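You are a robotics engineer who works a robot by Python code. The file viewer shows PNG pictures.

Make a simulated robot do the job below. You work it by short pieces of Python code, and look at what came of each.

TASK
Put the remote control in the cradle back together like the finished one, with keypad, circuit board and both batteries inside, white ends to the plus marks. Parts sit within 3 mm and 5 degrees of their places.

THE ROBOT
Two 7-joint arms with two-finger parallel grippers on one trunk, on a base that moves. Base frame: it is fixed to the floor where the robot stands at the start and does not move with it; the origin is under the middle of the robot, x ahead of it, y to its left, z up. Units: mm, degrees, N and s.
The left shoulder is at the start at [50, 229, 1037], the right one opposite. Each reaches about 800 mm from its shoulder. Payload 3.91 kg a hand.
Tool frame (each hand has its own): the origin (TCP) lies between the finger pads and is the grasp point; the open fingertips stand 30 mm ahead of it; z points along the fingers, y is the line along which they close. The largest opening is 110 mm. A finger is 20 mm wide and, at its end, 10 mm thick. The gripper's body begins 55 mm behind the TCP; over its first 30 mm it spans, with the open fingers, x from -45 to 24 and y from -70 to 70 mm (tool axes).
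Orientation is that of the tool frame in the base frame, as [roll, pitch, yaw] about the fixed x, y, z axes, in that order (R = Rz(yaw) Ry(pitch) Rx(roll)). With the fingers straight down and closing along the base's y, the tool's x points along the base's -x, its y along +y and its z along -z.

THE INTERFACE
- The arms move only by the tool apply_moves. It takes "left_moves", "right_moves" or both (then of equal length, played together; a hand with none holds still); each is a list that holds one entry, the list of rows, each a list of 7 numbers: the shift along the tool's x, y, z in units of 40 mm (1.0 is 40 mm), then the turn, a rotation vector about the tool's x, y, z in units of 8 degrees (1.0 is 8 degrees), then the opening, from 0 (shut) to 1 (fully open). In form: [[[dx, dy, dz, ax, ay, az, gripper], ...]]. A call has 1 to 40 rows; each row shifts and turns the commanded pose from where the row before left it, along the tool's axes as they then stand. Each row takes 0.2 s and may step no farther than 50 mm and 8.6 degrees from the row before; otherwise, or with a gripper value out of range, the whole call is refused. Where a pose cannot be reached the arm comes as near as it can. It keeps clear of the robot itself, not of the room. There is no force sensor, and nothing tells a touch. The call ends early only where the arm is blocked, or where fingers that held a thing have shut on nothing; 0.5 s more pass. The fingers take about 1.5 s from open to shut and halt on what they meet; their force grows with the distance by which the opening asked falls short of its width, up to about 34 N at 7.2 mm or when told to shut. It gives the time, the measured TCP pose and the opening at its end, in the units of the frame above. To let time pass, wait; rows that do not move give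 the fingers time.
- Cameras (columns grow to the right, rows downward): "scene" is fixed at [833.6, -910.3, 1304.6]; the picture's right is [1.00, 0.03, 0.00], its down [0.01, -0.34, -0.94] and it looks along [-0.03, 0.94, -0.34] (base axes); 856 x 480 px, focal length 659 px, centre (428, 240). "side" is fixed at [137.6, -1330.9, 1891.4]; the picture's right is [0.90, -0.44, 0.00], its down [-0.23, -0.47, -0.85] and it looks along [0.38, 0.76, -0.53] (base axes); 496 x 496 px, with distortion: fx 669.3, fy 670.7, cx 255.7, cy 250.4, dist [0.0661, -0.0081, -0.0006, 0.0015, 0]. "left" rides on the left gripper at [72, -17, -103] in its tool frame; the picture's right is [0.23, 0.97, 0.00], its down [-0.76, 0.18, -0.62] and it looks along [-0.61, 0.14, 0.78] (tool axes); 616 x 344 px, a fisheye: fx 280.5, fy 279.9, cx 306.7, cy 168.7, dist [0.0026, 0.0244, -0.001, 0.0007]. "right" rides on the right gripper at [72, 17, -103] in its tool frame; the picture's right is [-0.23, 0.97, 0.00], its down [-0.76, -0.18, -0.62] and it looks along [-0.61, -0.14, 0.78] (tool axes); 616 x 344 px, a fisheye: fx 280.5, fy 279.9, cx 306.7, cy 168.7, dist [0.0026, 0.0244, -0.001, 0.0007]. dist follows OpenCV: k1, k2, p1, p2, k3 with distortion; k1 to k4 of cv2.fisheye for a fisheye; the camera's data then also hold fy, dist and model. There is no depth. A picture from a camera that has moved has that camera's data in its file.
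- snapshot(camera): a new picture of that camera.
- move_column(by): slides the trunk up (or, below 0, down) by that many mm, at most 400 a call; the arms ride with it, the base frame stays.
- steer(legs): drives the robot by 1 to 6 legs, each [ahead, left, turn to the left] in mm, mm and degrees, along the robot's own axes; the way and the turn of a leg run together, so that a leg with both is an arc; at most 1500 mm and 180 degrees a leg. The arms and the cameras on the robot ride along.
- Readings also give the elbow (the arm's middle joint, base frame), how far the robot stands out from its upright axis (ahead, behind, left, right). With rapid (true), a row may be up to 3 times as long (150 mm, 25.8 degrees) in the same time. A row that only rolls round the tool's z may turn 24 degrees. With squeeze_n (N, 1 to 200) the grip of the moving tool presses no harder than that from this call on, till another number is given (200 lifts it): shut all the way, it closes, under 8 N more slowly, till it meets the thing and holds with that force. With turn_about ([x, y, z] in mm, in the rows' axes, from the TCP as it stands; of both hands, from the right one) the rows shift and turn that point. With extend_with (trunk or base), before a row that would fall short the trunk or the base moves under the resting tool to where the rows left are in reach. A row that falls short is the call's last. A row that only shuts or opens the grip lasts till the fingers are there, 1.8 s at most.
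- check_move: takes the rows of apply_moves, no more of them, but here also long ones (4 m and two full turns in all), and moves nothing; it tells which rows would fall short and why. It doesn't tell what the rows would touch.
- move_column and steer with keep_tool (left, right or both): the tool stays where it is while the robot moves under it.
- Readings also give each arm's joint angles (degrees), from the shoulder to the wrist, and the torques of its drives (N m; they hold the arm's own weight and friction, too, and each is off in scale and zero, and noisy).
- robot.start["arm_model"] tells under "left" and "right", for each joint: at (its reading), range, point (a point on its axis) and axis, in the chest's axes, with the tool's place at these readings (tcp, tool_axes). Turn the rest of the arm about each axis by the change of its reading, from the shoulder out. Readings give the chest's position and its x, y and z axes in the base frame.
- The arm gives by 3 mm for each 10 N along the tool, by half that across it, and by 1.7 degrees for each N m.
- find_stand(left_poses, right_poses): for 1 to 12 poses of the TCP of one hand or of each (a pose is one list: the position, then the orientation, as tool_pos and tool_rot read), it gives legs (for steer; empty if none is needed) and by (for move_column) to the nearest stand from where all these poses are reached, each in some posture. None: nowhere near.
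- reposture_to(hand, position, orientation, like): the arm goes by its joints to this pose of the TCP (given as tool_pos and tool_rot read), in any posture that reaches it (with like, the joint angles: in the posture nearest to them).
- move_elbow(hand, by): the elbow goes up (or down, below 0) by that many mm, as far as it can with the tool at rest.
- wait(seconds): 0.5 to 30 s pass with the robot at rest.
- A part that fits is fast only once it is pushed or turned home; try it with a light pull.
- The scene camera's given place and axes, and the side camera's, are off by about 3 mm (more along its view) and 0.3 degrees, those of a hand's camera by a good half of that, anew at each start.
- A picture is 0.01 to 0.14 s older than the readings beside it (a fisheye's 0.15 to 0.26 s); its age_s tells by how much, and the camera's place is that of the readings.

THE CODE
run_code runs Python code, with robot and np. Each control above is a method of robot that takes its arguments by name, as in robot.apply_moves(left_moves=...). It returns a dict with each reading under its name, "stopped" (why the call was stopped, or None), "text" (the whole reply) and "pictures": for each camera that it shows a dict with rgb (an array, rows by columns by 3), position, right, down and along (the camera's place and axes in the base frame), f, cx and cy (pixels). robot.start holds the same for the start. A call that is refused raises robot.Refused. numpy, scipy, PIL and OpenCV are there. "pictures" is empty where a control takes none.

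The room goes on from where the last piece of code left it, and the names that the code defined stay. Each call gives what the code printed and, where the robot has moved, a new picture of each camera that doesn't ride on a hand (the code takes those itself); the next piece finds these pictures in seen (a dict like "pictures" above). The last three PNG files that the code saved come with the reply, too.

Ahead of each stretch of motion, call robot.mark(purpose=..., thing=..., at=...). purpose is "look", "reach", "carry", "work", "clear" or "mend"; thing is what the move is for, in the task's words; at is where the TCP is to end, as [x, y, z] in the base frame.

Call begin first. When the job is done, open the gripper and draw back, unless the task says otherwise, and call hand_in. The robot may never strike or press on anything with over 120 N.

Request:
begin()

```text
The code runs in /workdir/runs/start0.
time: 0.0
left_tool_pos: [487.0, 184.6, 1098.5]
left_tool_rot: [-180.0, 0.0, -179.9]
left_grip_width: 109.7
left_joint angles: [115.2, 31.8, -82.1, 75.6, -73.0, 115.2, -130.8]
left_joint torques: [11.25, -1.84, 5.35, -0.43, 0.02, 0.07, 0.05]
left_elbow: [298.9, 374.6, 1156.2]
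right_tool_pos: [519.2, -207.4, 1076.7]
right_tool_rot: [-180.0, 0.0, 180.0]
right_grip_width: 109.7
right_joint angles: [114.8, 32.0, -87.8, 70.0, -74.7, 111.3, -138.7]
right_joint torques: [13.35, -0.87, 3.98, -0.85, 0.02, -0.04, 0.0]
right_elbow: [297.1, -376.8, 1150.9]
trunk travel left (down, up): [-257.0, 246.0]
robot x, y, heading: [4.0, -3.3, -0.3]
stands out: [567.0, 295.0, 442.0, 440.0]
chest position: [-0.9, 0.0, 1036.7]
chest axes: [[1.0, 0.0, 0.0], [0.0, 1.0, 0.0], [0.0, 0.0, 1.0]]
at 0 s; pictures: scene, side
```

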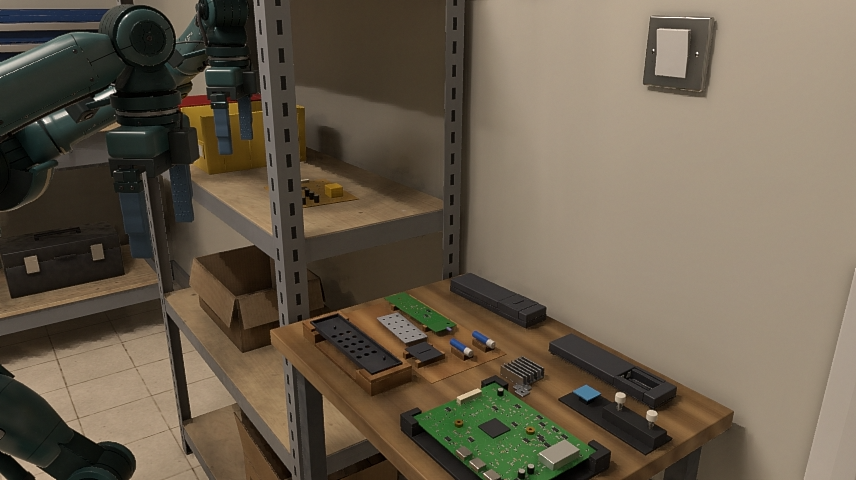

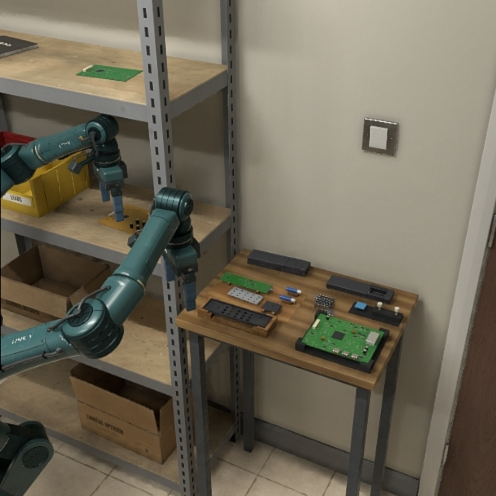

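```python
from PIL import Image
import cv2, json
print(robot.start.keys())
print(robot.start['arm_model'])
P=robot.start['pictures']
for k,v in P.items(): print(k,{a:b for a,b in v.items() if a!='rgb'})
def crop(p,box,s,name):
    im=Image.fromarray(p['rgb']).crop(box); im=im.resize((int(im.width*s),int(im.height*s)),Image.BICUBIC); im.save(name)
crop(P['scene'],(260,250,560,430),5,'a.png')
crop(P['scene'],(480,290,760,480),5,'b.png')
crop(P['side'],(170,230,430,400),5,'c.png')
```

```text
dict_keys(['stopped', 'text', 'time', 'left_tool_pos', 'left_tool_rot', 'left_grip_width', 'left_joint angles', 'left_joint torques', 'left_elbow', 'right_tool_pos', 'right_tool_rot', 'right_grip_width', 'right_joint angles', 'right_joint torques', 'right_elbow', 'trunk travel left (down, up)', 'robot x, y, heading', 'stands out', 'chest position', 'chest axes', 'pictures', 'arm_model'])
{'left': {'at': [115.17, 31.82, -82.11, 75.64, -73.01, 115.16, -130.81], 'range': [[-66.0, 170.0], [-23.0, 147.0], [-147.0, 147.0], [2.0, 144.0], [-164.0, 164.0], [-115.0, 115.0], [-172.0, 172.0]], 'point': [[50.0, 164.6, 0.0], [50.0, 229.0, 0.0], [121.5, 278.0, 33.6], [296.7, 375.6, 119.0], [366.4, 324.3, 165.1], [487.2, 184.7, 251.8], [487.1, 184.6, 196.8]], 'axis': [[0.0, -1.0, 0.0], [-0.4253, 0.0, 0.905], [-0.769, -0.5273, -0.3614], [0.4868, -0.1167, -0.8657], [-0.5921, 0.6845, -0.4252], [0.7564, 0.6541, -0.0003], [0.0002, 0.0003, 1.0]], 'slides': [False, False, False, False, False, False, False], 'tcp': [487.1, 184.6, 61.8], 'tool_axes': [[-1.0, -0.0008, 0.0002], [-0.0008, 1.0, -0.0003], [-0.0002, -0.0003, -1.0]]}, 'right': {'at': [114.84, 32.02, -87.77, 69.98, -74.67, 111.34, -138.67], 'range': [[-66.0, 170.0], [-23.0, 147.0], [-147.0, 147.0], [2.0, 144.0], [-164.0, 164.0], [-115.0, 115.0], [-172.0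, 172.0]], 'point': [[50.0, -164.6, 0.0], [50.0, -229.0, 0.0], [121.6, -278.3, 33.1], [297.8, -376.4, 115.6], [376.3, -333.2, 155.5], [519.0, -207.9, 229.8], [519.0, -207.9, 174.8]], 'axis': [[0.0, -1.0, 0.0], [0.4201, 0.0, -0.9075], [0.7694, -0.5303, 0.3562], [-0.4385, -0.033, 0.8981], [0.6998, 0.6145, 0.3643], [-0.6598, 0.7515, -0.0001], [0.0004, 0.0001, -1.0]], 'slides': [False, False, False, False, False, False, False], 'tcp': [519.1, -207.8, 39.8], 'tool_axes': [[-1.0, 0.0009, -0.0004], [0.0009, 1.0, 0.0001], [0.0004, 0.0001, -1.0]]}}
scene {'position': array([ 833.6, -910.3, 1304.6]), 'right': array([0.9995, 0.0315, 0.    ]), 'down': array([ 0.0109, -0.3448, -0.9386]), 'along': array([-0.0296,  0.9381, -0.345 ]), 'f': 659.4, 'cx': 428.0, 'cy': 240.0, 'age_s': 0.064}
right {'position': array([ 446.9, -191.3, 1179.6]), 'right': array([ 0.2272,  0.9738, -0.001 ]), 'down': array([ 0.7615, -0.177 ,  0.6234]), 'along': array([ 0.6071, -0.1424, -0.7819]), 'f': 280.5, 'cx': 306.7, 'cy': 168.7, 'fy': 279.9, 'dist': array([ 0.0026,  0.0244, -0.001 ,  0.0007]), 'model': 'fisheye', 'age_s': 0.231}
left {'position': array([ 416.2,  168.5, 1200.8]), 'right': array([-0.2273,  0.9739, -0.0017]), 'down': array([0.762 , 0.179 , 0.6223]), 'along': array([ 0.6063,  0.1401, -0.7827]), 'f': 280.5, 'cx': 306.7, 'cy': 168.7, 'fy': 279.9, 'dist': array([ 0.0026,  0.0244, -0.001 ,  0.0007]), 'model': 'fisheye', 'age_s': 0.218}
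side {'position': array([  137.6, -1330.9,  1891.4]), 'right': array([ 0.8959, -0.4442,  0.    ]), 'down': array([-0.2345, -0.473 , -0.8493]), 'along': array([ 0.3773,  0.7609, -0.5279]), 'f': 669.3, 'cx': 255.7, 'cy': 250.4, 'fy': 670.7, 'dist': array([ 0.0661, -0.0081, -0.0006,  0.0015,  0.    ]), 'model': 'radial', 'age_s': 0.092}
at 0 s; pictures: a.png, b.png, c.png
```

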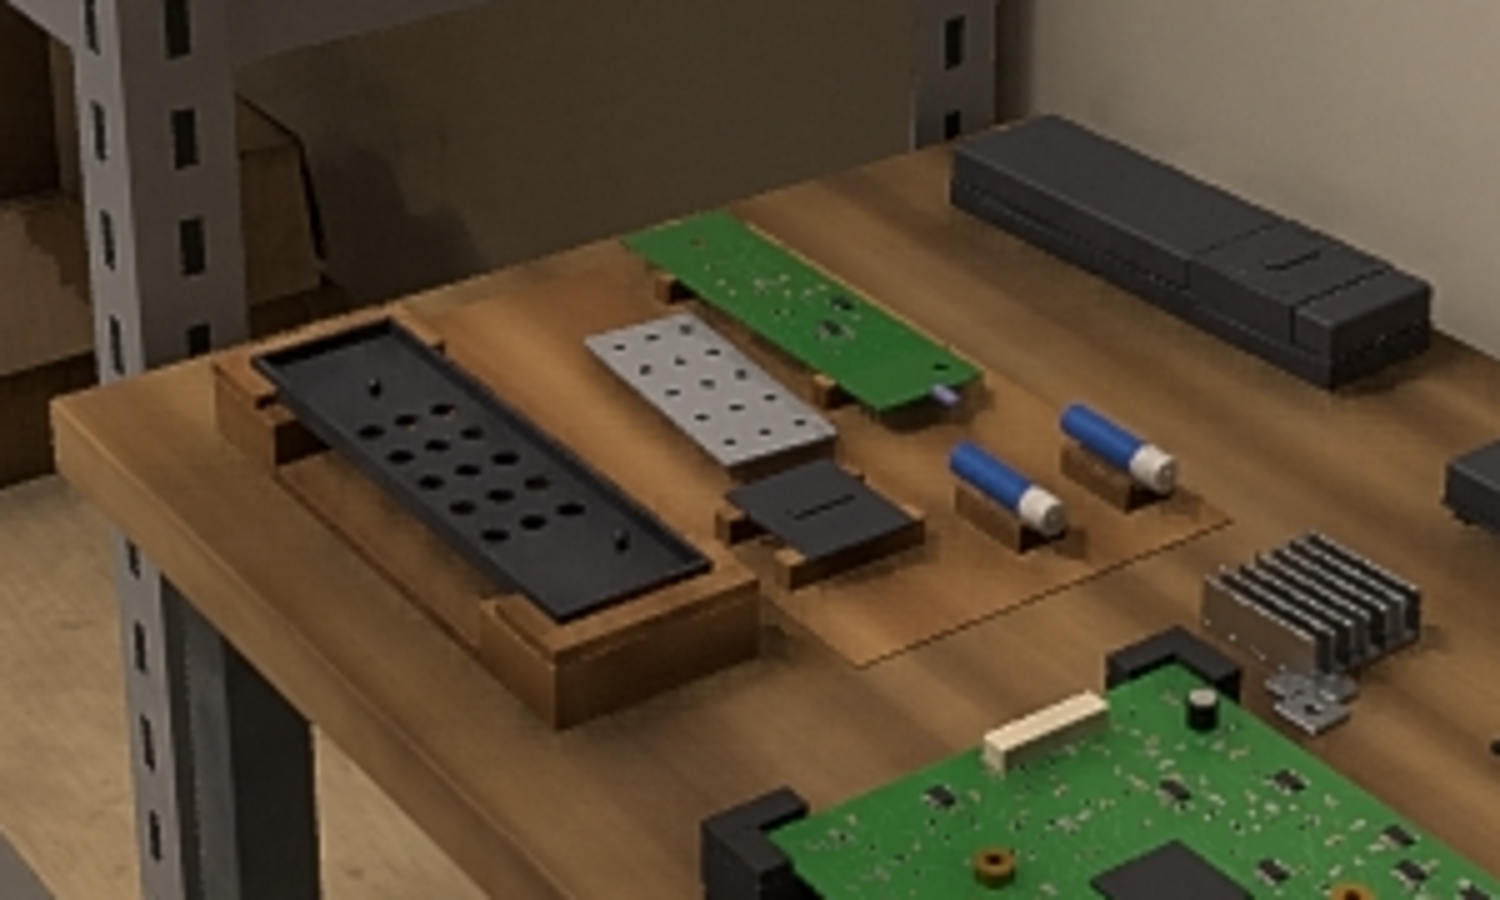

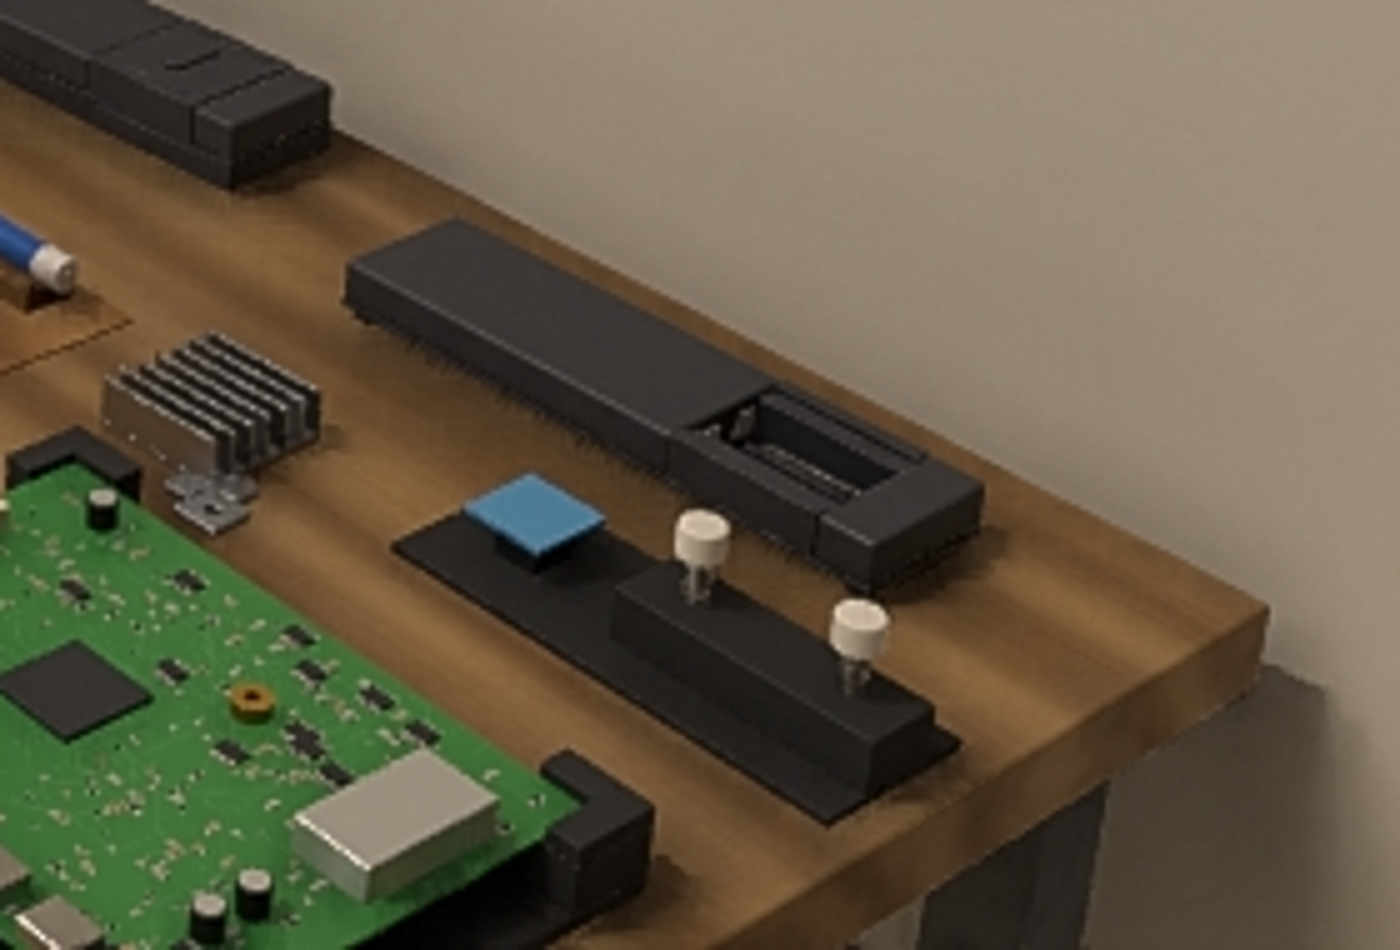

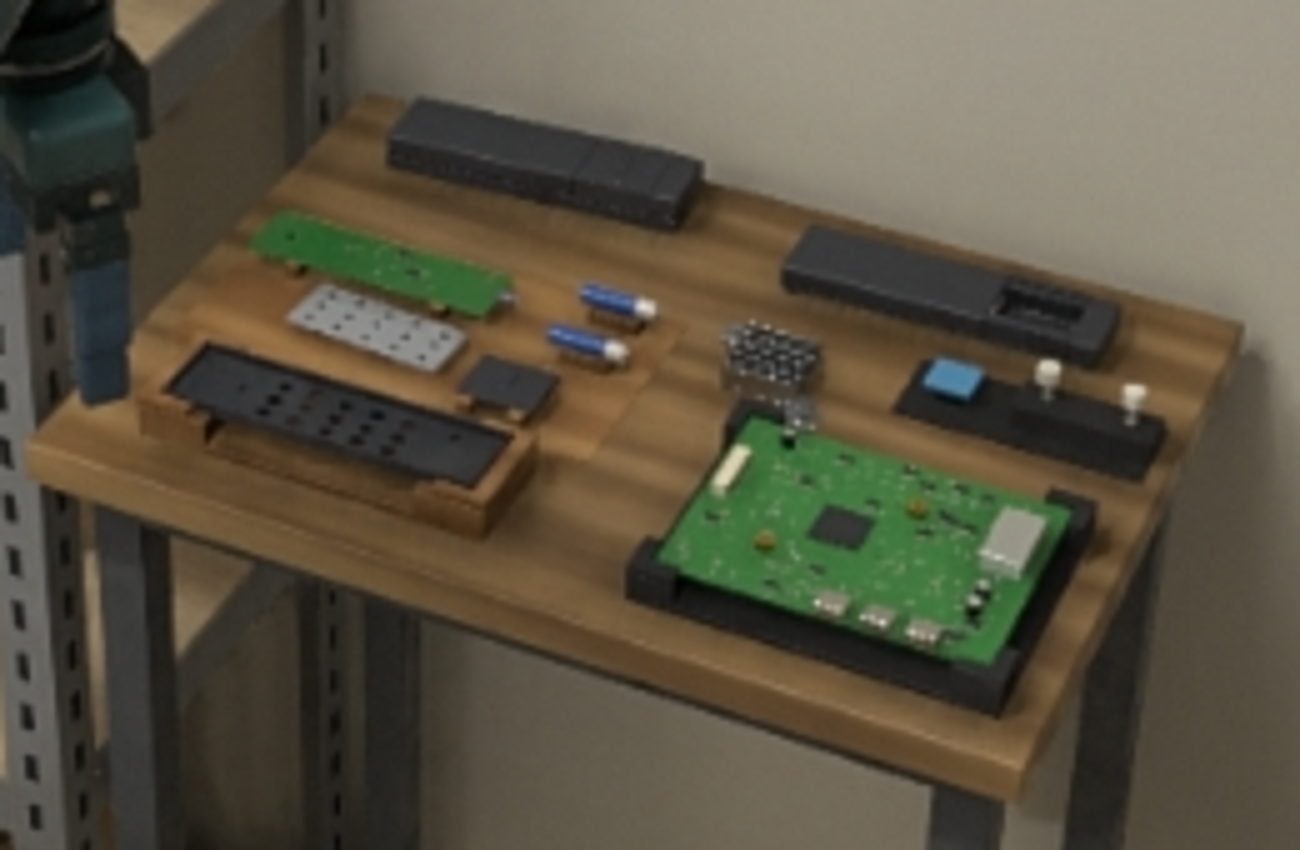

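```python
from scipy.spatial.transform import Rotation as Rot
from scipy.optimize import least_squares
np.set_printoptions(precision=2,suppress=True,linewidth=150)
def Kof(p): return np.array([[p['f'],0,p['cx']],[0,p.get('fy',p['f']),p['cy']],[0,0,1.]])
def Rof(p): return np.array([p['right'],p['down'],p['along']]).T
def ray(p,uv):
    uv=np.array(uv,float).reshape(-1,1,2)
    m=p.get('model')
    if m=='fisheye': n=cv2.fisheye.undistortPoints(uv,Kof(p),np.array(p['dist'],float))
    elif m: n=cv2.undistortPoints(uv,Kof(p),np.array(p['dist'],float))
    else: n=cv2.undistortPoints(uv,Kof(p),None)
    n=n.reshape(-1,2); d=np.c_[n,np.ones(len(n))]@Rof(p).T
    d/=np.linalg.norm(d,axis=1)[:,None]
    return d[0] if len(d)==1 else d
def proj(p,X):
    X=np.array(X,float); one=X.ndim==1
    c=(X.reshape(-1,3)-p['position'])@np.linalg.inv(Rof(p)).T
    m=p.get('model')
    if m=='fisheye':
        r=np.hypot(c[:,0],c[:,1]); th=np.arctan2(r,c[:,2]); k=p['dist']
        td=th*(1+k[0]*th**2+k[1]*th**4+k[2]*th**6+k[3]*th**8)
        u=np.c_[p['f']*td*c[:,0]/np.maximum(r,1e-9)+p['cx'],p['fy']*td*c[:,1]/np.maximum(r,1e-9)+p['cy']]
    else:
        x=c[:,0]/c[:,2];y=c[:,1]/c[:,2]
        if m:
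            k=p['dist'];r2=x*x+y*y;g=1+k[0]*r2+k[1]*r2*r2+k[4]*r2**3
            x,y=x*g+2*k[2]*x*y+k[3]*(r2+2*x*x),y*g+k[2]*(r2+2*y*y)+2*k[3]*x*y
        u=np.c_[p['f']*x+p['cx'],p.get('fy',p['f'])*y+p['cy']]
    return u[0] if one else u
def tri(*obs):
    A=np.zeros((3,3));b=np.zeros(3)
    for p,uv in obs:
        d=ray(p,uv);M=np.eye(3)-np.outer(d,d);A+=M;b+=M@p['position']
    X=np.linalg.solve(A,b)
    return X,[np.round(proj(p,X)-uv,1) for p,uv in obs]
def onz(p,uv,z):
    d=ray(p,uv); return p['position']+d*((z-p['position'][2])/d[...,2])[...,None] if d.ndim>1 else p['position']+d*(z-p['position'][2])/d[2]
A=lambda x,y:(260+x/5-.5,250+y/5-.5)
B=lambda x,y:(480+x/5-.5,290+y/5-.5)
C=lambda x,y:(170+x/5-.5,230+y/5-.5)
S,D=P['scene'],P['side']
for n,a,c in [('tab FL',A(52,400),C(30,445)),('tab BR',B(1268,607),C(1243,325)),
 ('shell c1',A(252,360),C(163,390)),('shell c2',A(390,318),C(208,343)),('shell c3',A(712,567),C(515,433)),('shell c4',A(558,617),C(472,485)),
 ('key1',A(585,342),C(288,317)),('key2',A(692,313),C(325,284)),('key3',A(836,432),C(468,338)),('key4',A(730,466),C(437,371)),
 ('pcb1',A(622,241),C(250,245)),('pcb2',A(722,212),C(283,212)),('pcb3',A(984,374),C(514,282)),('pcb4',A(880,410),C(482,317)),
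 ('bat1w',A(1047,514),C(620,352)),('bat2w',A(1160,473),C(648,310)),
 ('cov1',A(726,497),C(457,388)),('cov3',A(922,520),C(560,376)),
 ('back1',B(347,264),C(782,265)),('back2',B(457,217),C(812,226)),('back3',B(984,487),C(1120,303)),('back4',B(873,545),C(1097,345)),
 ('fin1',A(952,148),C(388,135)),('fin2',A(1050,114),C(420,98)),('fin3',A(1431,285),C(703,162)),('fin4',A(1333,328),C(677,200))]:
    print(n,*tri((S,a),(D,c)))
crop(P['right'],(0,0,616,344),2.5,'a.png');crop(P['left'],(0,0,616,344),2.5,'b.png')
```

```text
tab FL [562.15  -8.06 826.45] [array([ 1. , -2.4]), array([-0.1,  1.5])]
tab BR [1200.63 -185.33  814.13] [array([ 1.4, -2.3]), array([-0.4,  1.2])]
shell c1 [629.66 -26.22 850.97] [array([ 1.1, -2.6]), array([-0.2,  1.6])]
shell c2 [666.74   1.73 851.19] [array([ 1. , -2.3]), array([-0.2,  1.4])]
shell c3 [ 776.04 -138.25  849.67] [array([ 1.3, -3.3]), array([-0.2,  1.9])]
shell c4 [ 737.6  -166.06  850.15] [array([ 1.2, -3.1]), array([-0.1,  1.7])]
key1 [724.18  28.25 831.5 ] [array([ 1.3, -2.8]), array([-0.3,  1.8])]
key2 [756.32  49.94 830.64] [array([ 1.1, -2.3]), array([-0.3,  1.5])]
key3 [805.21 -28.19 829.8 ] [array([ 0.9, -2.1]), array([-0.2,  1.3])]
key4 [775.11 -51.09 831.54] [array([ 1.2, -2.8]), array([-0.2,  1.7])]
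pcb1 [730.19  93.25 836.67] [array([ 1.3, -2.8]), array([-0.3,  1.9])]
pcb2 [761.77 118.64 835.23] [array([ 1.1, -2.3]), array([-0.3,  1.5])]
pcb3 [849.89   4.05 832.91] [array([ 0.9, -1.8]), array([-0.2,  1.1])]
pcb4 [818.45 -18.59 832.78] [array([ 1.1, -2.3]), array([-0.2,  1.4])]
bat1w [867.34 -84.01 835.83] [array([ 1.2, -2.8]), array([-0.2,  1.6])]
bat2w [901.37 -53.94 833.02] [array([ 1.3, -2.8]), array([-0.3,  1.6])]
cov1 [775.6  -73.59 834.56] [array([ 1.3, -3.3]), array([-0.2,  1.9])]
cov3 [831.59 -83.67 832.36] [array([ 1. , -2.4]), array([-0.2,  1.4])]
back1 [984.44 -55.83 838.41] [array([ 1.4, -2.8]), array([-0.4,  1.6])]
back2 [1020.25  -29.52  839.05] [array([ 1.1, -2. ]), array([-0.3,  1.2])]
back3 [1135.12 -159.84  832.44] [array([ 1.5, -2.7]), array([-0.4,  1.4])]
back4 [1097.59 -190.27  835.21] [array([ 1.7, -3.4]), array([-0.4,  1.7])]
fin1 [840.68 145.86 848.66] [array([ 1.3, -2.4]), array([-0.4,  1.6])]
fin2 [875.31 174.1  849.37] [array([ 1.2, -2.1]), array([-0.4,  1.4])]
fin3 [992.76  44.96 846.14] [array([ 1.2, -2. ]), array([-0.4,  1.2])]
fin4 [958.99  16.35 845.78] [array([ 1.4, -2.7]), array([-0.4,  1.6])]
at 0 s; pictures: a.png, b.png
```

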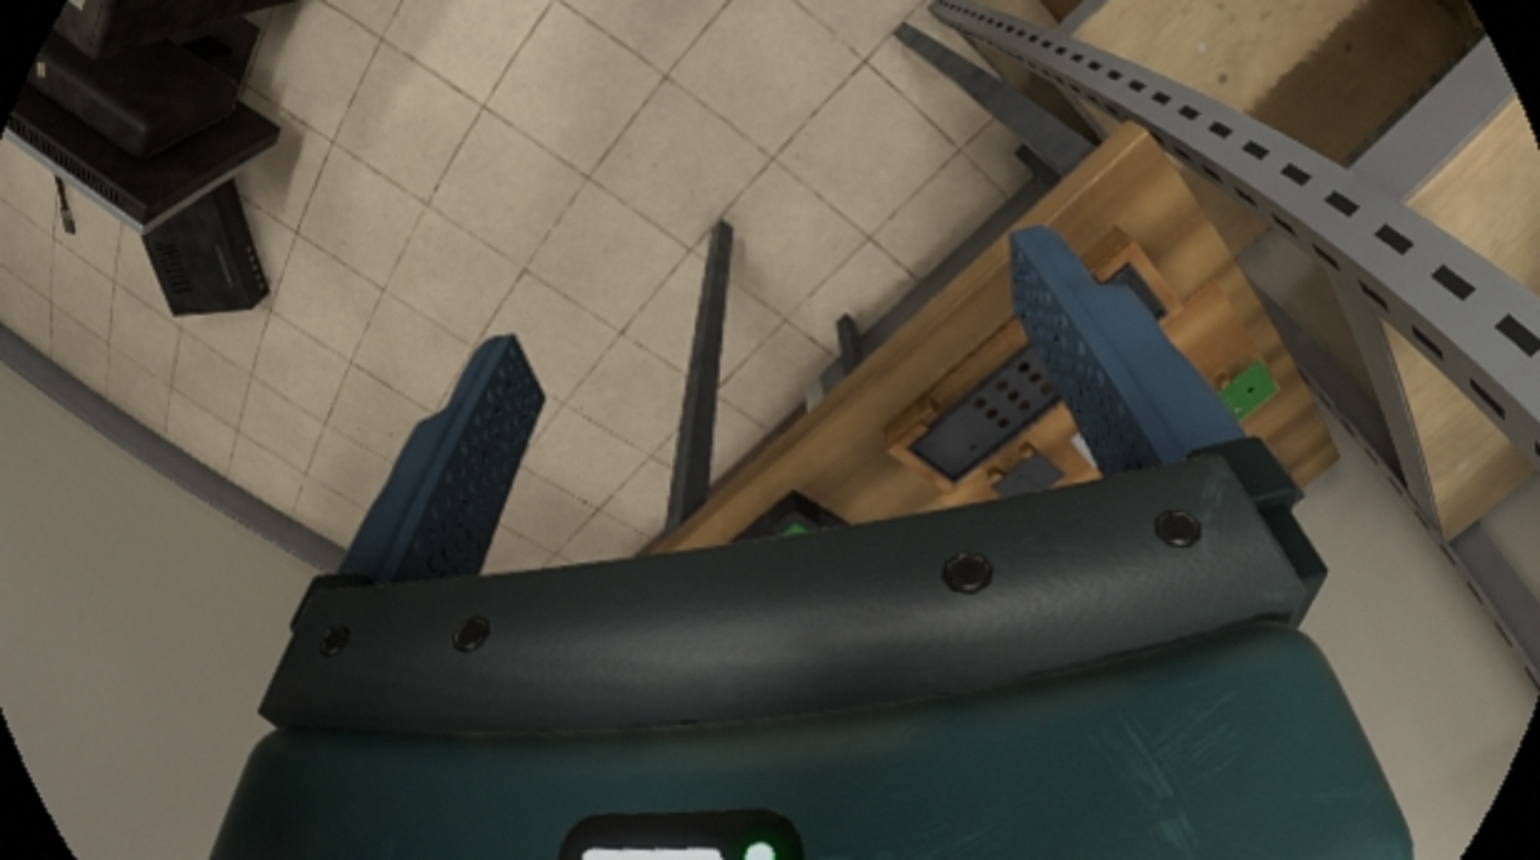

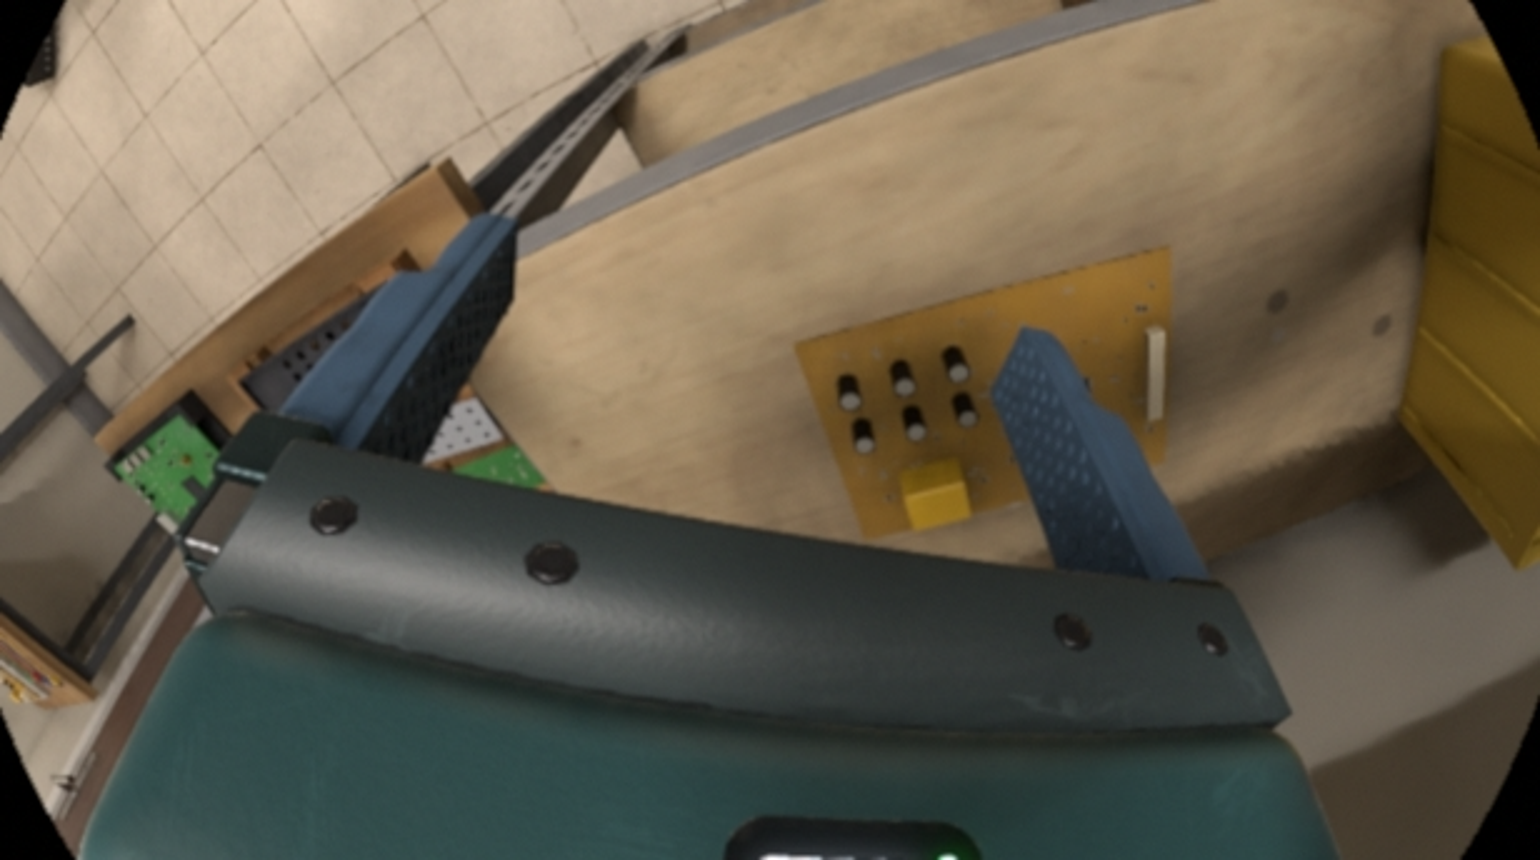

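```python
crop(S,(0,0,520,480),3,'a.png');crop(D,(0,0,496,496),3,'b.png')
print(robot.start['text'])
```

```text
time: 0.0
left_tool_pos: [487.0, 184.6, 1098.5]
left_tool_rot: [-180.0, 0.0, -179.9]
left_grip_width: 109.7
left_joint angles: [115.2, 31.8, -82.1, 75.6, -73.0, 115.2, -130.8]
left_joint torques: [11.25, -1.84, 5.35, -0.43, 0.02, 0.07, 0.05]
left_elbow: [298.9, 374.6, 1156.2]
right_tool_pos: [519.2, -207.4, 1076.7]
right_tool_rot: [-180.0, 0.0, 180.0]
right_grip_width: 109.7
right_joint angles: [114.8, 32.0, -87.8, 70.0, -74.7, 111.3, -138.7]
right_joint torques: [13.35, -0.87, 3.98, -0.85, 0.02, -0.04, 0.0]
right_elbow: [297.1, -376.8, 1150.9]
trunk travel left (down, up): [-257.0, 246.0]
robot x, y, heading: [4.0, -3.3, -0.3]
stands out: [567.0, 295.0, 442.0, 440.0]
chest position: [-0.9, 0.0, 1036.7]
chest axes: [[1.0, 0.0, 0.0], [0.0, 1.0, 0.0], [0.0, 0.0, 1.0]]
at 0 s; pictures: a.png, b.png
```

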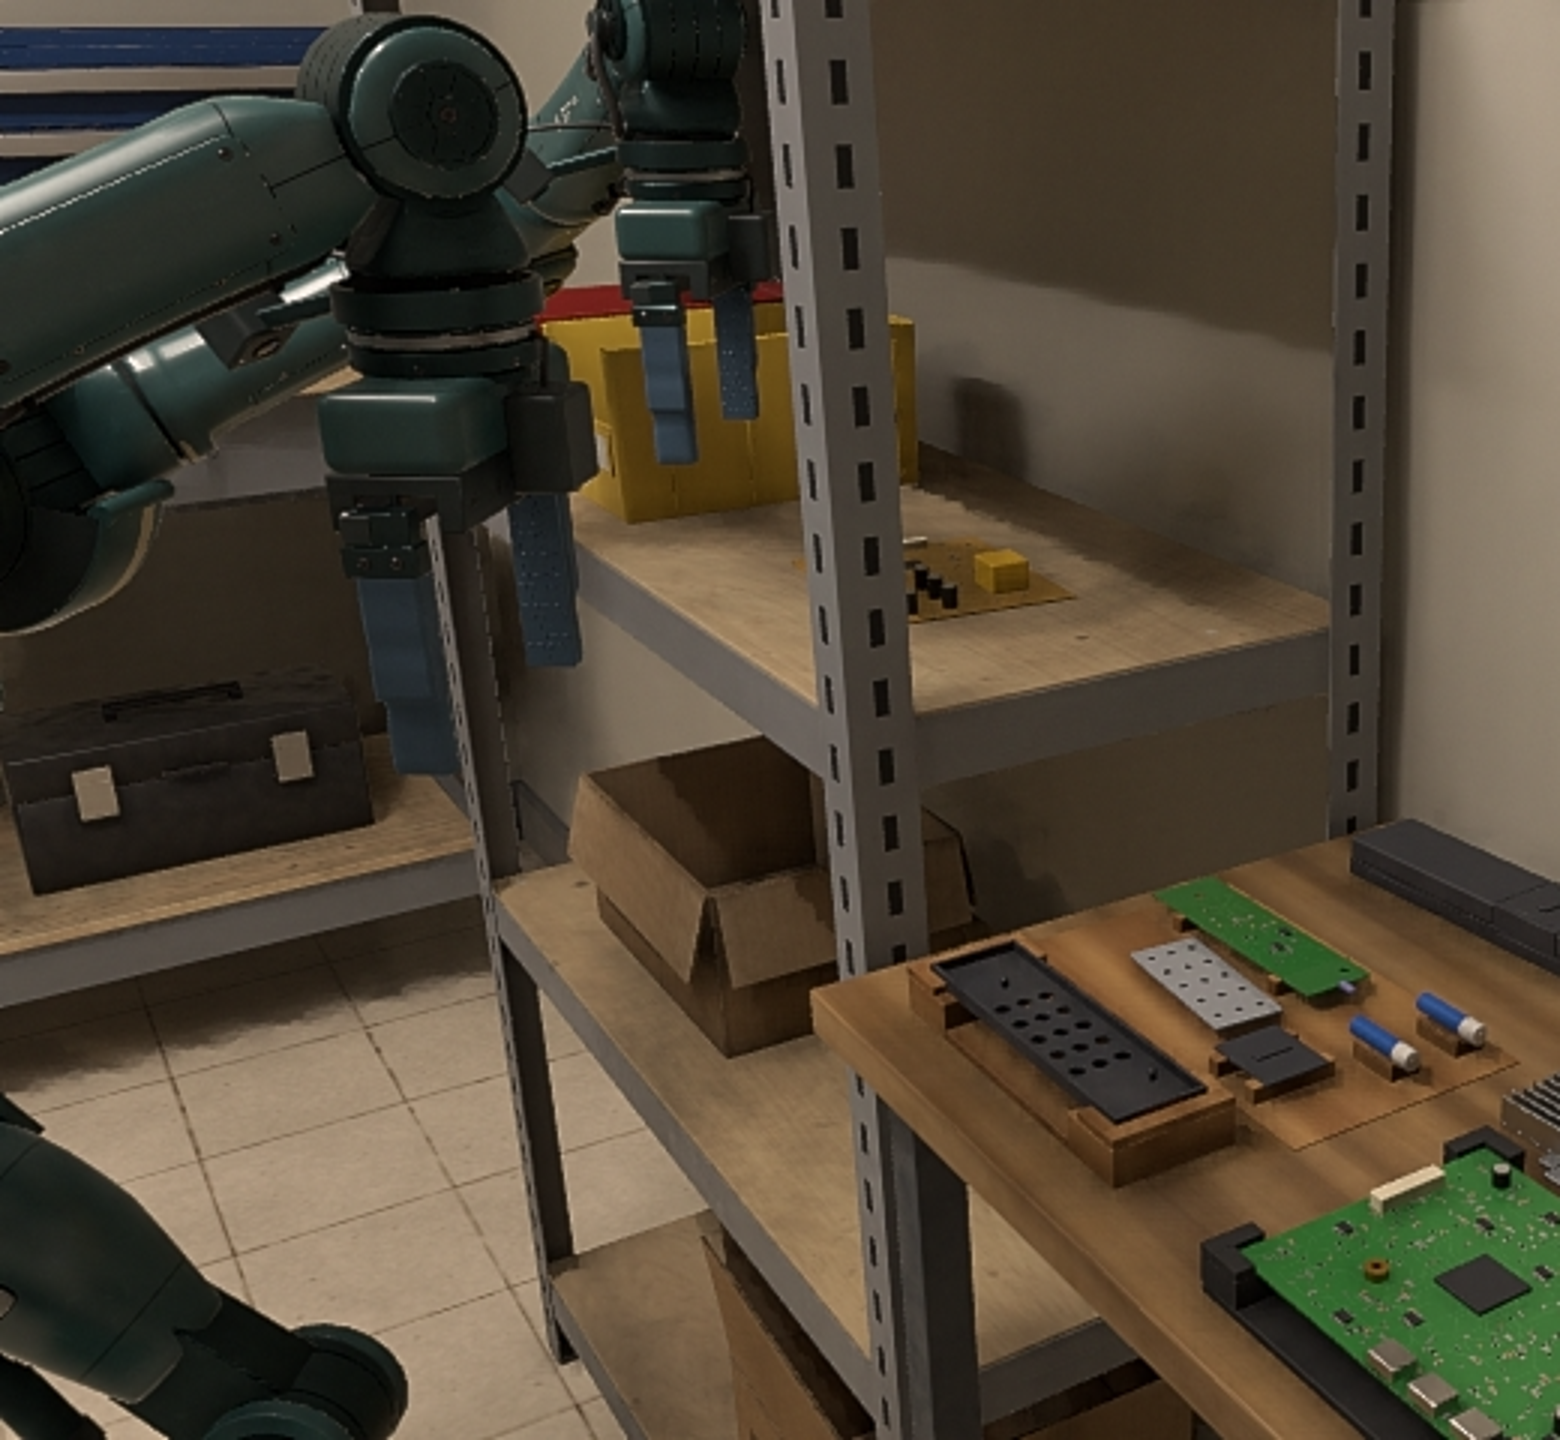

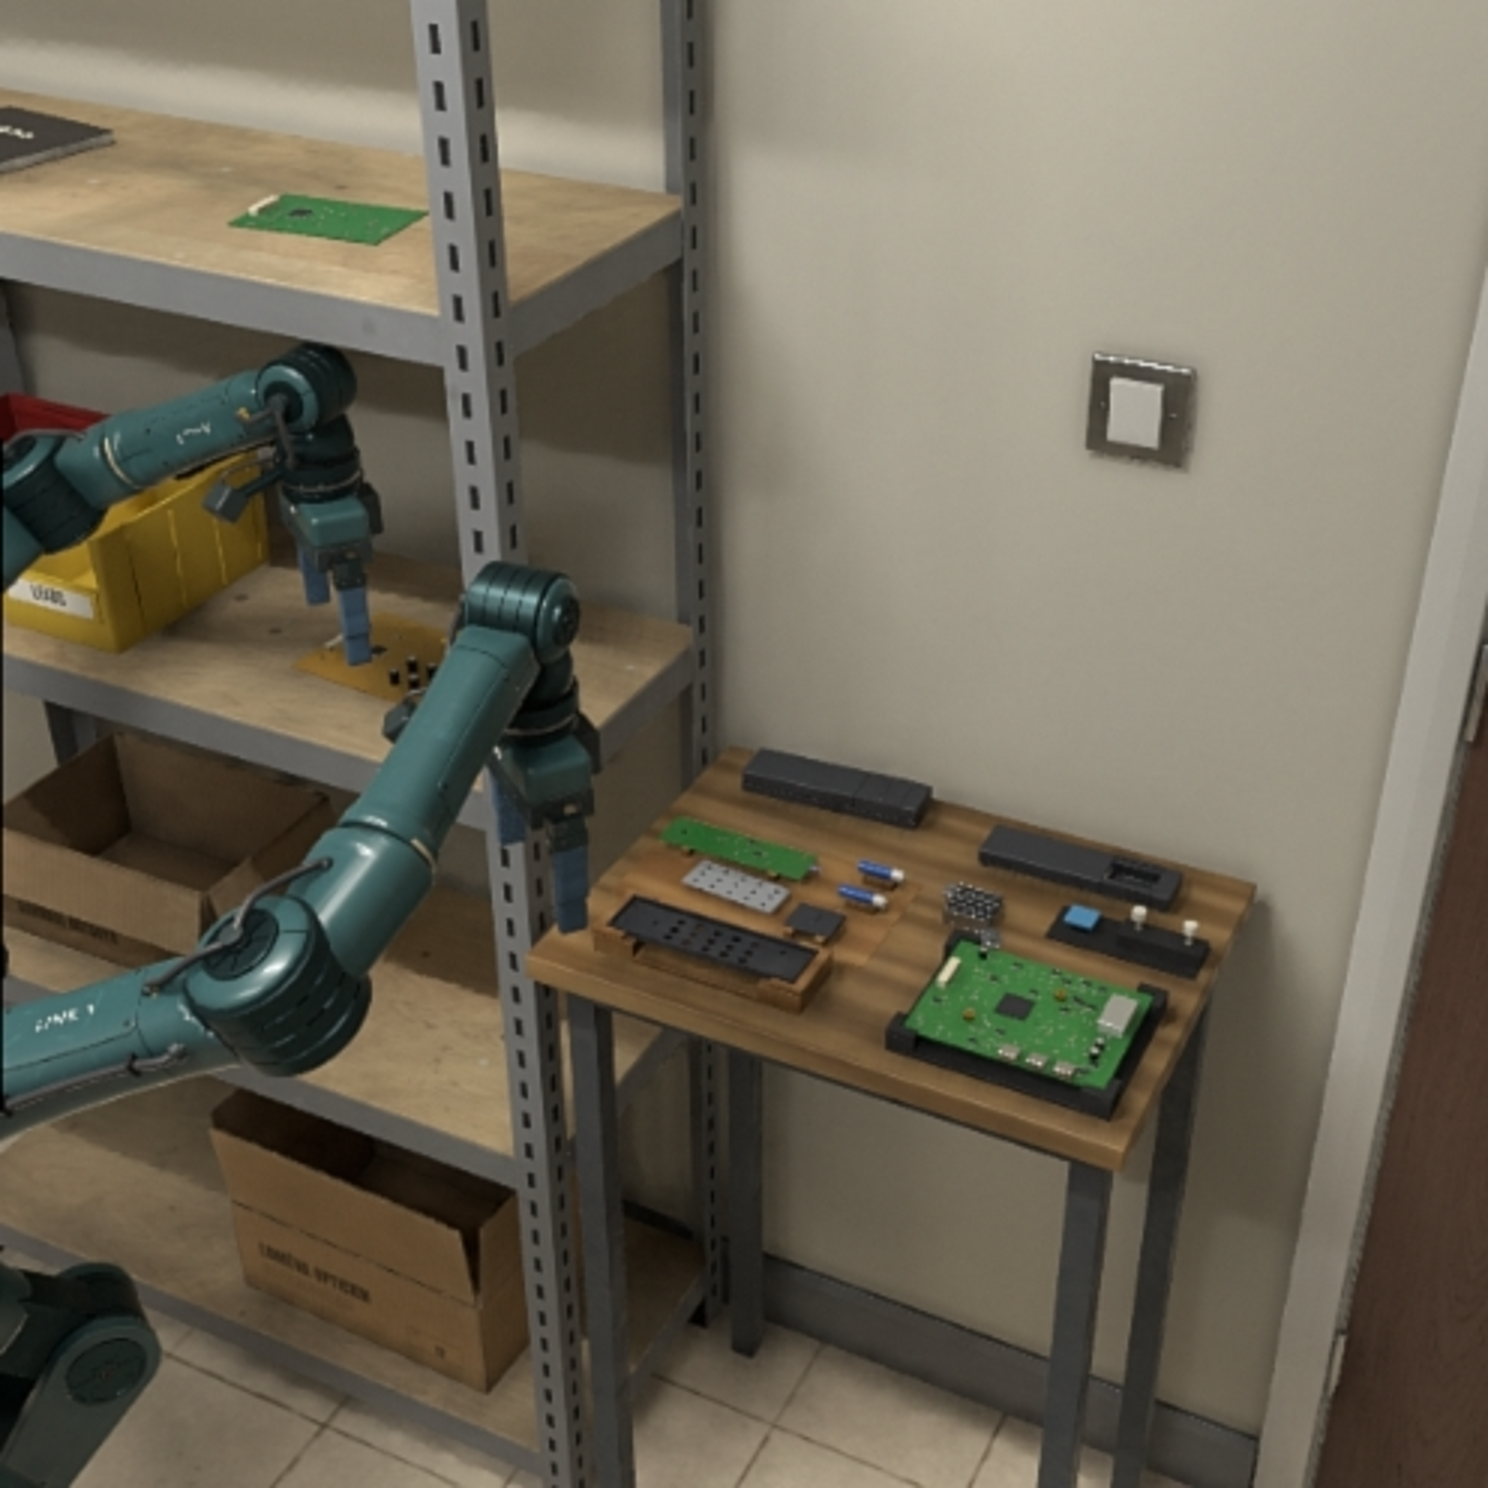

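```python
T3=lambda x,y:(x/3-.5,y/3-.5)
H=lambda x,y:(x/2.5-.5,y/2.5-.5)
th=np.radians(38);U=np.array([np.cos(th),np.sin(th),0]);V=np.array([-np.sin(th),np.cos(th),0]);O=np.array([562,-8,0.])
def uv(X): X=np.array(X,float); return np.array([(X-O)@U,(X-O)@V,X[2]])
for n,obs in [('shelf rear',[(S,T3(1328,630)),(D,T3(692,645))]),
 ('tabFL',[(S,A(52,400)),(D,C(30,445)),(P['right'],H(1150,132)),(P['left'],H(436,170))]),
 ('tabFL hands',[(P['right'],H(1150,132)),(P['left'],H(436,170))]),
 ('tabFR',[(D,C(1022,765)),(P['left'],H(96,438))]),
 ('tabBL',[(D,C(365,95)),(P['right'],H(1339,456))]),
 ('knee',[(S,T3(290,1445)),(D,T3(107,1370))]),
 ('cradle c3',[(S,A(712,567)),(D,C(515,433)),(P['right'],H(953,484))]),
 ]:
    X,e=tri(*obs);print(n,X,uv(X),e)
for n,p,px,z in [('post front edge',S,T3(816,710),985),('post corner',S,T3(850,722),985),('post back',S,T3(915,717),985),('shelf front',S,T3(580,540),985),
  ('leg FR',P['right'],H(722,222),0),('leg FL',P['right'],H(900,30),0),('post foot',P['right'],H(933,8),0),
  ('router',P['right'],H(268,295),0),('router',P['right'],H(235,180),0),('router',P['right'],H(175,315),0),('thing',P['right'],H(280,135),0),('thing z100',P['right'],H(280,135),100),('thing z400',P['right'],H(280,135),400),('thing2',P['right'],H(290,0),0),('thing2',P['right'],H(290,0),300)]:
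    X=onz(p,px,z);print(n,X,uv(X))
print('robot',uv([0,0,0]),'Lhand',uv([487,185,1098]),'Lelb',uv([299,375,1156]),'Rhand',uv([519,-207,1076]))
for n,X in [('shell',[702,-82,850]),('key',[765,0,831]),('pcb',[790,49,835]),('back',[1059,-109,836])]: print(n,uv(X))
poses=[[702,-82,870,180,0,128],[702,-82,870,180,0,-52],[790,49,860,180,0,-52],[790,49,860,180,0,128],[1059,-109,855,180,0,128],[1059,-109,855,180,0,-52]]
print(robot.find_stand(right_poses=poses))
```

```text
shelf rear [826.02 228.37 949.63] [353.58  23.72 949.63] [array([ 1.5, -2.5]), array([-0.6,  1.7])]
tabFL [566.03  -1.61 822.41] [  7.11   2.56 822.41] [array([ 4.8, -2. ]), array([0.5, 1. ]), array([ 1.3, -3.6]), array([-2.3, -1.6])]
tabFL hands [572.11  -0.66 815.93] [ 12.49  -0.44 815.93] [array([-0.2, -0.9]), array([-0.1,  0.8])]
tabFR [ 887.83 -423.31  821.57] [   1.07 -527.86  821.57] [array([-0.6,  0.8]), array([-0. ,  0.9])]
tabBL [854.35 203.38 841.78] [360.51 -13.42 841.78] [array([-0.1,  1.1]), array([1.1, 1.1])]
knee [164.56  92.65 431.13] [-251.22  324.    431.13] [array([-1. ,  2.7]), array([-0.1, -1.9])]
cradle c3 [ 775.52 -143.63  853.78] [  84.75 -238.33  853.78] [array([ 0.6, -3.9]), array([0.7, 1.8]), array([ 0.2, -0.8])]
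post front edge [582.39 -32.45 985.  ] [  1.02 -31.82 985.  ]
post corner [602.5  -48.36 985.  ] [  7.07 -56.74 985.  ]
post back [631.49 -40.62 985.  ] [ 34.67 -68.49 985.  ]
shelf front [355.76 273.   985.  ] [ 10.48 348.4  985.  ]
leg FR [ 894.42 -381.54    0.  ] [  31.98 -499.01    0.  ]
leg FL [619.08 -13.83   0.  ] [ 41.39 -39.74   0.  ]
post foot [590.73  46.11   0.  ] [55.95 24.95  0.  ]
router [  755.66 -1406.34     0.  ] [ -708.3  -1221.14     0.  ]
router [  492.28 -1326.7      0.  ] [-866.81 -996.23    0.  ]
router [  705.67 -1739.86     0.  ] [ -953.03 -1453.17     0.  ]
thing [  454.8  -1162.41     0.  ] [-795.2  -843.69    0.  ]
thing z100 [  454.13 -1080.08   100.  ] [-745.04 -778.4   100.  ]
thing z400 [ 452.12 -833.11  400.  ] [-594.57 -582.54  400.  ]
thing2 [  232.52 -1014.42     0.  ] [-879.25 -590.22    0.  ]
thing2 [ 287.04 -805.08  300.  ] [-707.4  -458.83  300.  ]
robot [-437.94  352.31    0.  ] Lhand [  59.72  198.26 1098.  ] Lelb [  28.55  463.73 1156.  ] Rhand [-156.4  -130.34 1076.  ]
shell [  64.76 -144.51  850.  ]
key [ 164.89 -118.68  831.  ]
pcb [214.76 -95.45 835.  ]
back [ 329.46 -385.57  836.  ]
{'stopped': None, 'text': 'legs: [[375.0, -225.0, 0.0], [0.0, 0.0, 60.0]]\nby: 0.0', 'legs': [[375.0, -225.0, 0.0], [0.0, 0.0, 60.0]], 'by': 0.0, 'pictures': {}}
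at 0 s; pictures: scene, side
```

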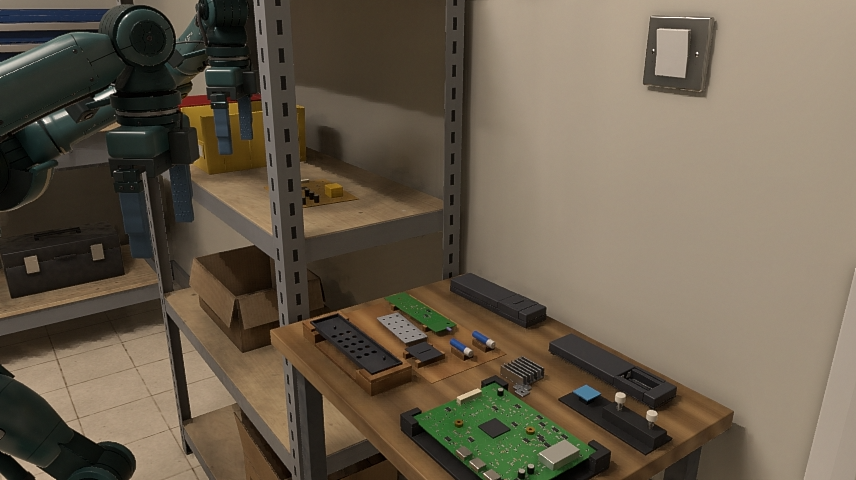

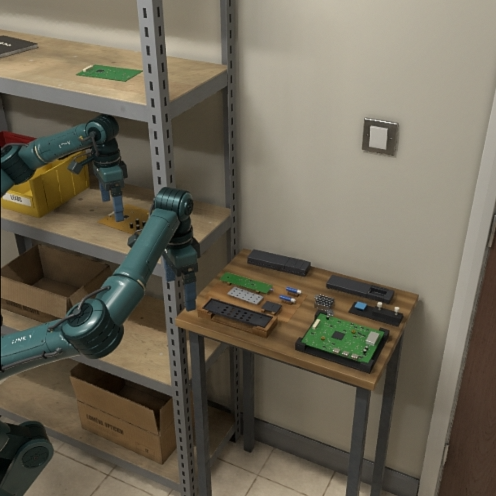

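```python
AM=robot.start['arm_model']
def fk(hand,q):
    m=AM[hand];R=np.eye(3);t=np.zeros(3);pts=[]
    for i in range(7):
        p=np.array(m['point'][i]);a=np.array(m['axis'][i]);a=a/np.linalg.norm(a)
        pts.append(R@p+t)
        Ri=Rot.from_rotvec(a*np.radians(q[i]-m['at'][i])).as_matrix()
        t=t+R@(p-Ri@p);R=R@Ri
    return R@np.array(m['tcp'])+t,R@np.array(m['tool_axes']).T,np.array(pts)
def RPY(r): return Rot.from_euler('xyz',r,degrees=True).as_matrix()
def ik(hand,p,R,q0):
    rg=np.array(AM[hand]['range']);q0=np.clip(q0,rg[:,0]+.01,rg[:,1]-.01)
    def f(q):
        a,b,_=fk(hand,q);return np.r_[a-p,300*Rot.from_matrix(b@R.T).as_rotvec(),0.02*(q-q0)]
    s=least_squares(f,q0,bounds=(rg[:,0],rg[:,1]));return s.x,np.linalg.norm(s.fun[:6])
def W(u,v,z): return O+u*U+v*V+np.array([0,0,z])
for cu,cv,rel in [(-365,-130,22),(-390,-160,30)]:
    print('stand',cu,cv,rel,W(cu,cv,0))
    Rc=RPY([0,0,38+rel]);pc=W(cu,cv,1037)
    for n,X in [('shell',(65,-145,870)),('shell hi',(65,-90,950)),('key',(165,-119,855)),('pcb',(215,-95,860)),('back',(329,-385,850)),('back hi',(329,-385,930))]:
        for yaw in (128,-52):
            q0=np.array(AM['right']['at']);q0[6]=-40 if yaw==128 else 130
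            q,e=ik('right',Rc.T@(W(*X)-pc),Rc.T@RPY([180,0,yaw]),q0)
            print(n,yaw,q.round(0),round(e,1),uv(Rc@fk('right',q)[2][3]+pc).round(0))
X,e=tri((P['right'],H(268,297)),(P['left'],H(53,75)));print(X,uv(X),e)
for px in [(630,522),(915,480)]: print('bin',uv(onz(S,T3(*px),948)))
print(robot.check_move(left_moves=[[[170/40,-70/40,0,0,0,0,1]]])['text'])
crop(P['right'],(0,0,160,160),7,'a.png')
```

```text
stand -365 -130 22 [ 354.41 -335.16    0.  ]
shell 128 [ 98.  49. -95. 118. -85.  88.   1.] 0.0 [  51. -445. 1066.]
shell -52 [ 135.   33. -140.  118.  -63.   57.  172.] 0.0 [  12. -398. 1214.]
shell hi 128 [107.  37. -91. 108. -75.  94.   3.] 0.0 [  62. -389. 1111.]
shell hi -52 [ 135.   29. -126.  108.  -55.   71.  172.] 0.0 [   9. -373. 1226.]
key 128 [ 95.  40. -96.  93. -86.  87. -15.] 0.0 [  67. -403. 1057.]
key -52 [ 95.  40. -96.  93. -86.  87. 165.] 0.0 [  67. -403. 1058.]
pcb 128 [ 95.  32. -95.  77. -85.  88. -24.] 0.0 [  75. -361. 1058.]
pcb -52 [ 95.  32. -96.  77. -85.  88. 156.] 0.0 [  75. -361. 1059.]
back 128 [ 94.  54. -98.  52. -85.  88. -70.] 0.0 [  41. -470. 1049.]
back -52 [ 94.  54. -98.  52. -85.  88. 110.] 0.0 [  41. -470. 1049.]
back hi 128 [103.  52. -97.  49. -86.  97. -71.] 0.0 [  41. -463. 1080.]
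back hi -52 [103.  52. -97.  49. -86.  97. 109.] 0.0 [  42. -463. 1080.]
stand -390 -160 30 [ 353.18 -374.19    0.  ]
shell 128 [ 99.  55. -96. 117. -85.  89.   2.] 0.0 [  56. -445. 1065.]
shell -52 [ 139.   37. -147.  117.  -62.   57.  172.] 0.7 [  13. -396. 1217.]
shell hi 128 [107.  43. -92. 106. -75.  96.   4.] 0.0 [  66. -389. 1106.]
shell hi -52 [ 138.   32. -133.  106.  -54.   71.  172.] 0.0 [   9. -372. 1229.]
key 128 [ 96.  47. -96.  92. -86.  87. -15.] 0.0 [  70. -404. 1057.]
key -52 [ 96.  47. -97.  92. -86.  87. 165.] 0.0 [  70. -404. 1057.]
pcb 128 [ 95.  39. -96.  75. -85.  88. -24.] 0.0 [  76. -362. 1057.]
pcb -52 [ 95.  39. -96.  75. -85.  88. 156.] 0.0 [  76. -362. 1058.]
back 128 [ 95.  61. -98.  53. -86.  88. -68.] 0.0 [  43. -477. 1048.]
back -52 [ 95.  61. -99.  53. -86.  88. 112.] 0.0 [  43. -477. 1049.]
back hi 128 [104.  59. -97.  50. -88.  98. -70.] 0.0 [  44. -470. 1077.]
back hi -52 [104.  59. -98.  50. -87.  98. 110.] 0.0 [  44. -470. 1077.]
[  760.83 -1443.89   -34.87] [ -727.35 -1253.91   -34.87] [array([-0.5, -1.3]), array([-0. ,  1.4])]
bin [ 96.33 519.45 948.  ]
bin [320.82 517.81 948.  ]
every row is in reach
at 0 s; pictures: scene, side, a.png
```

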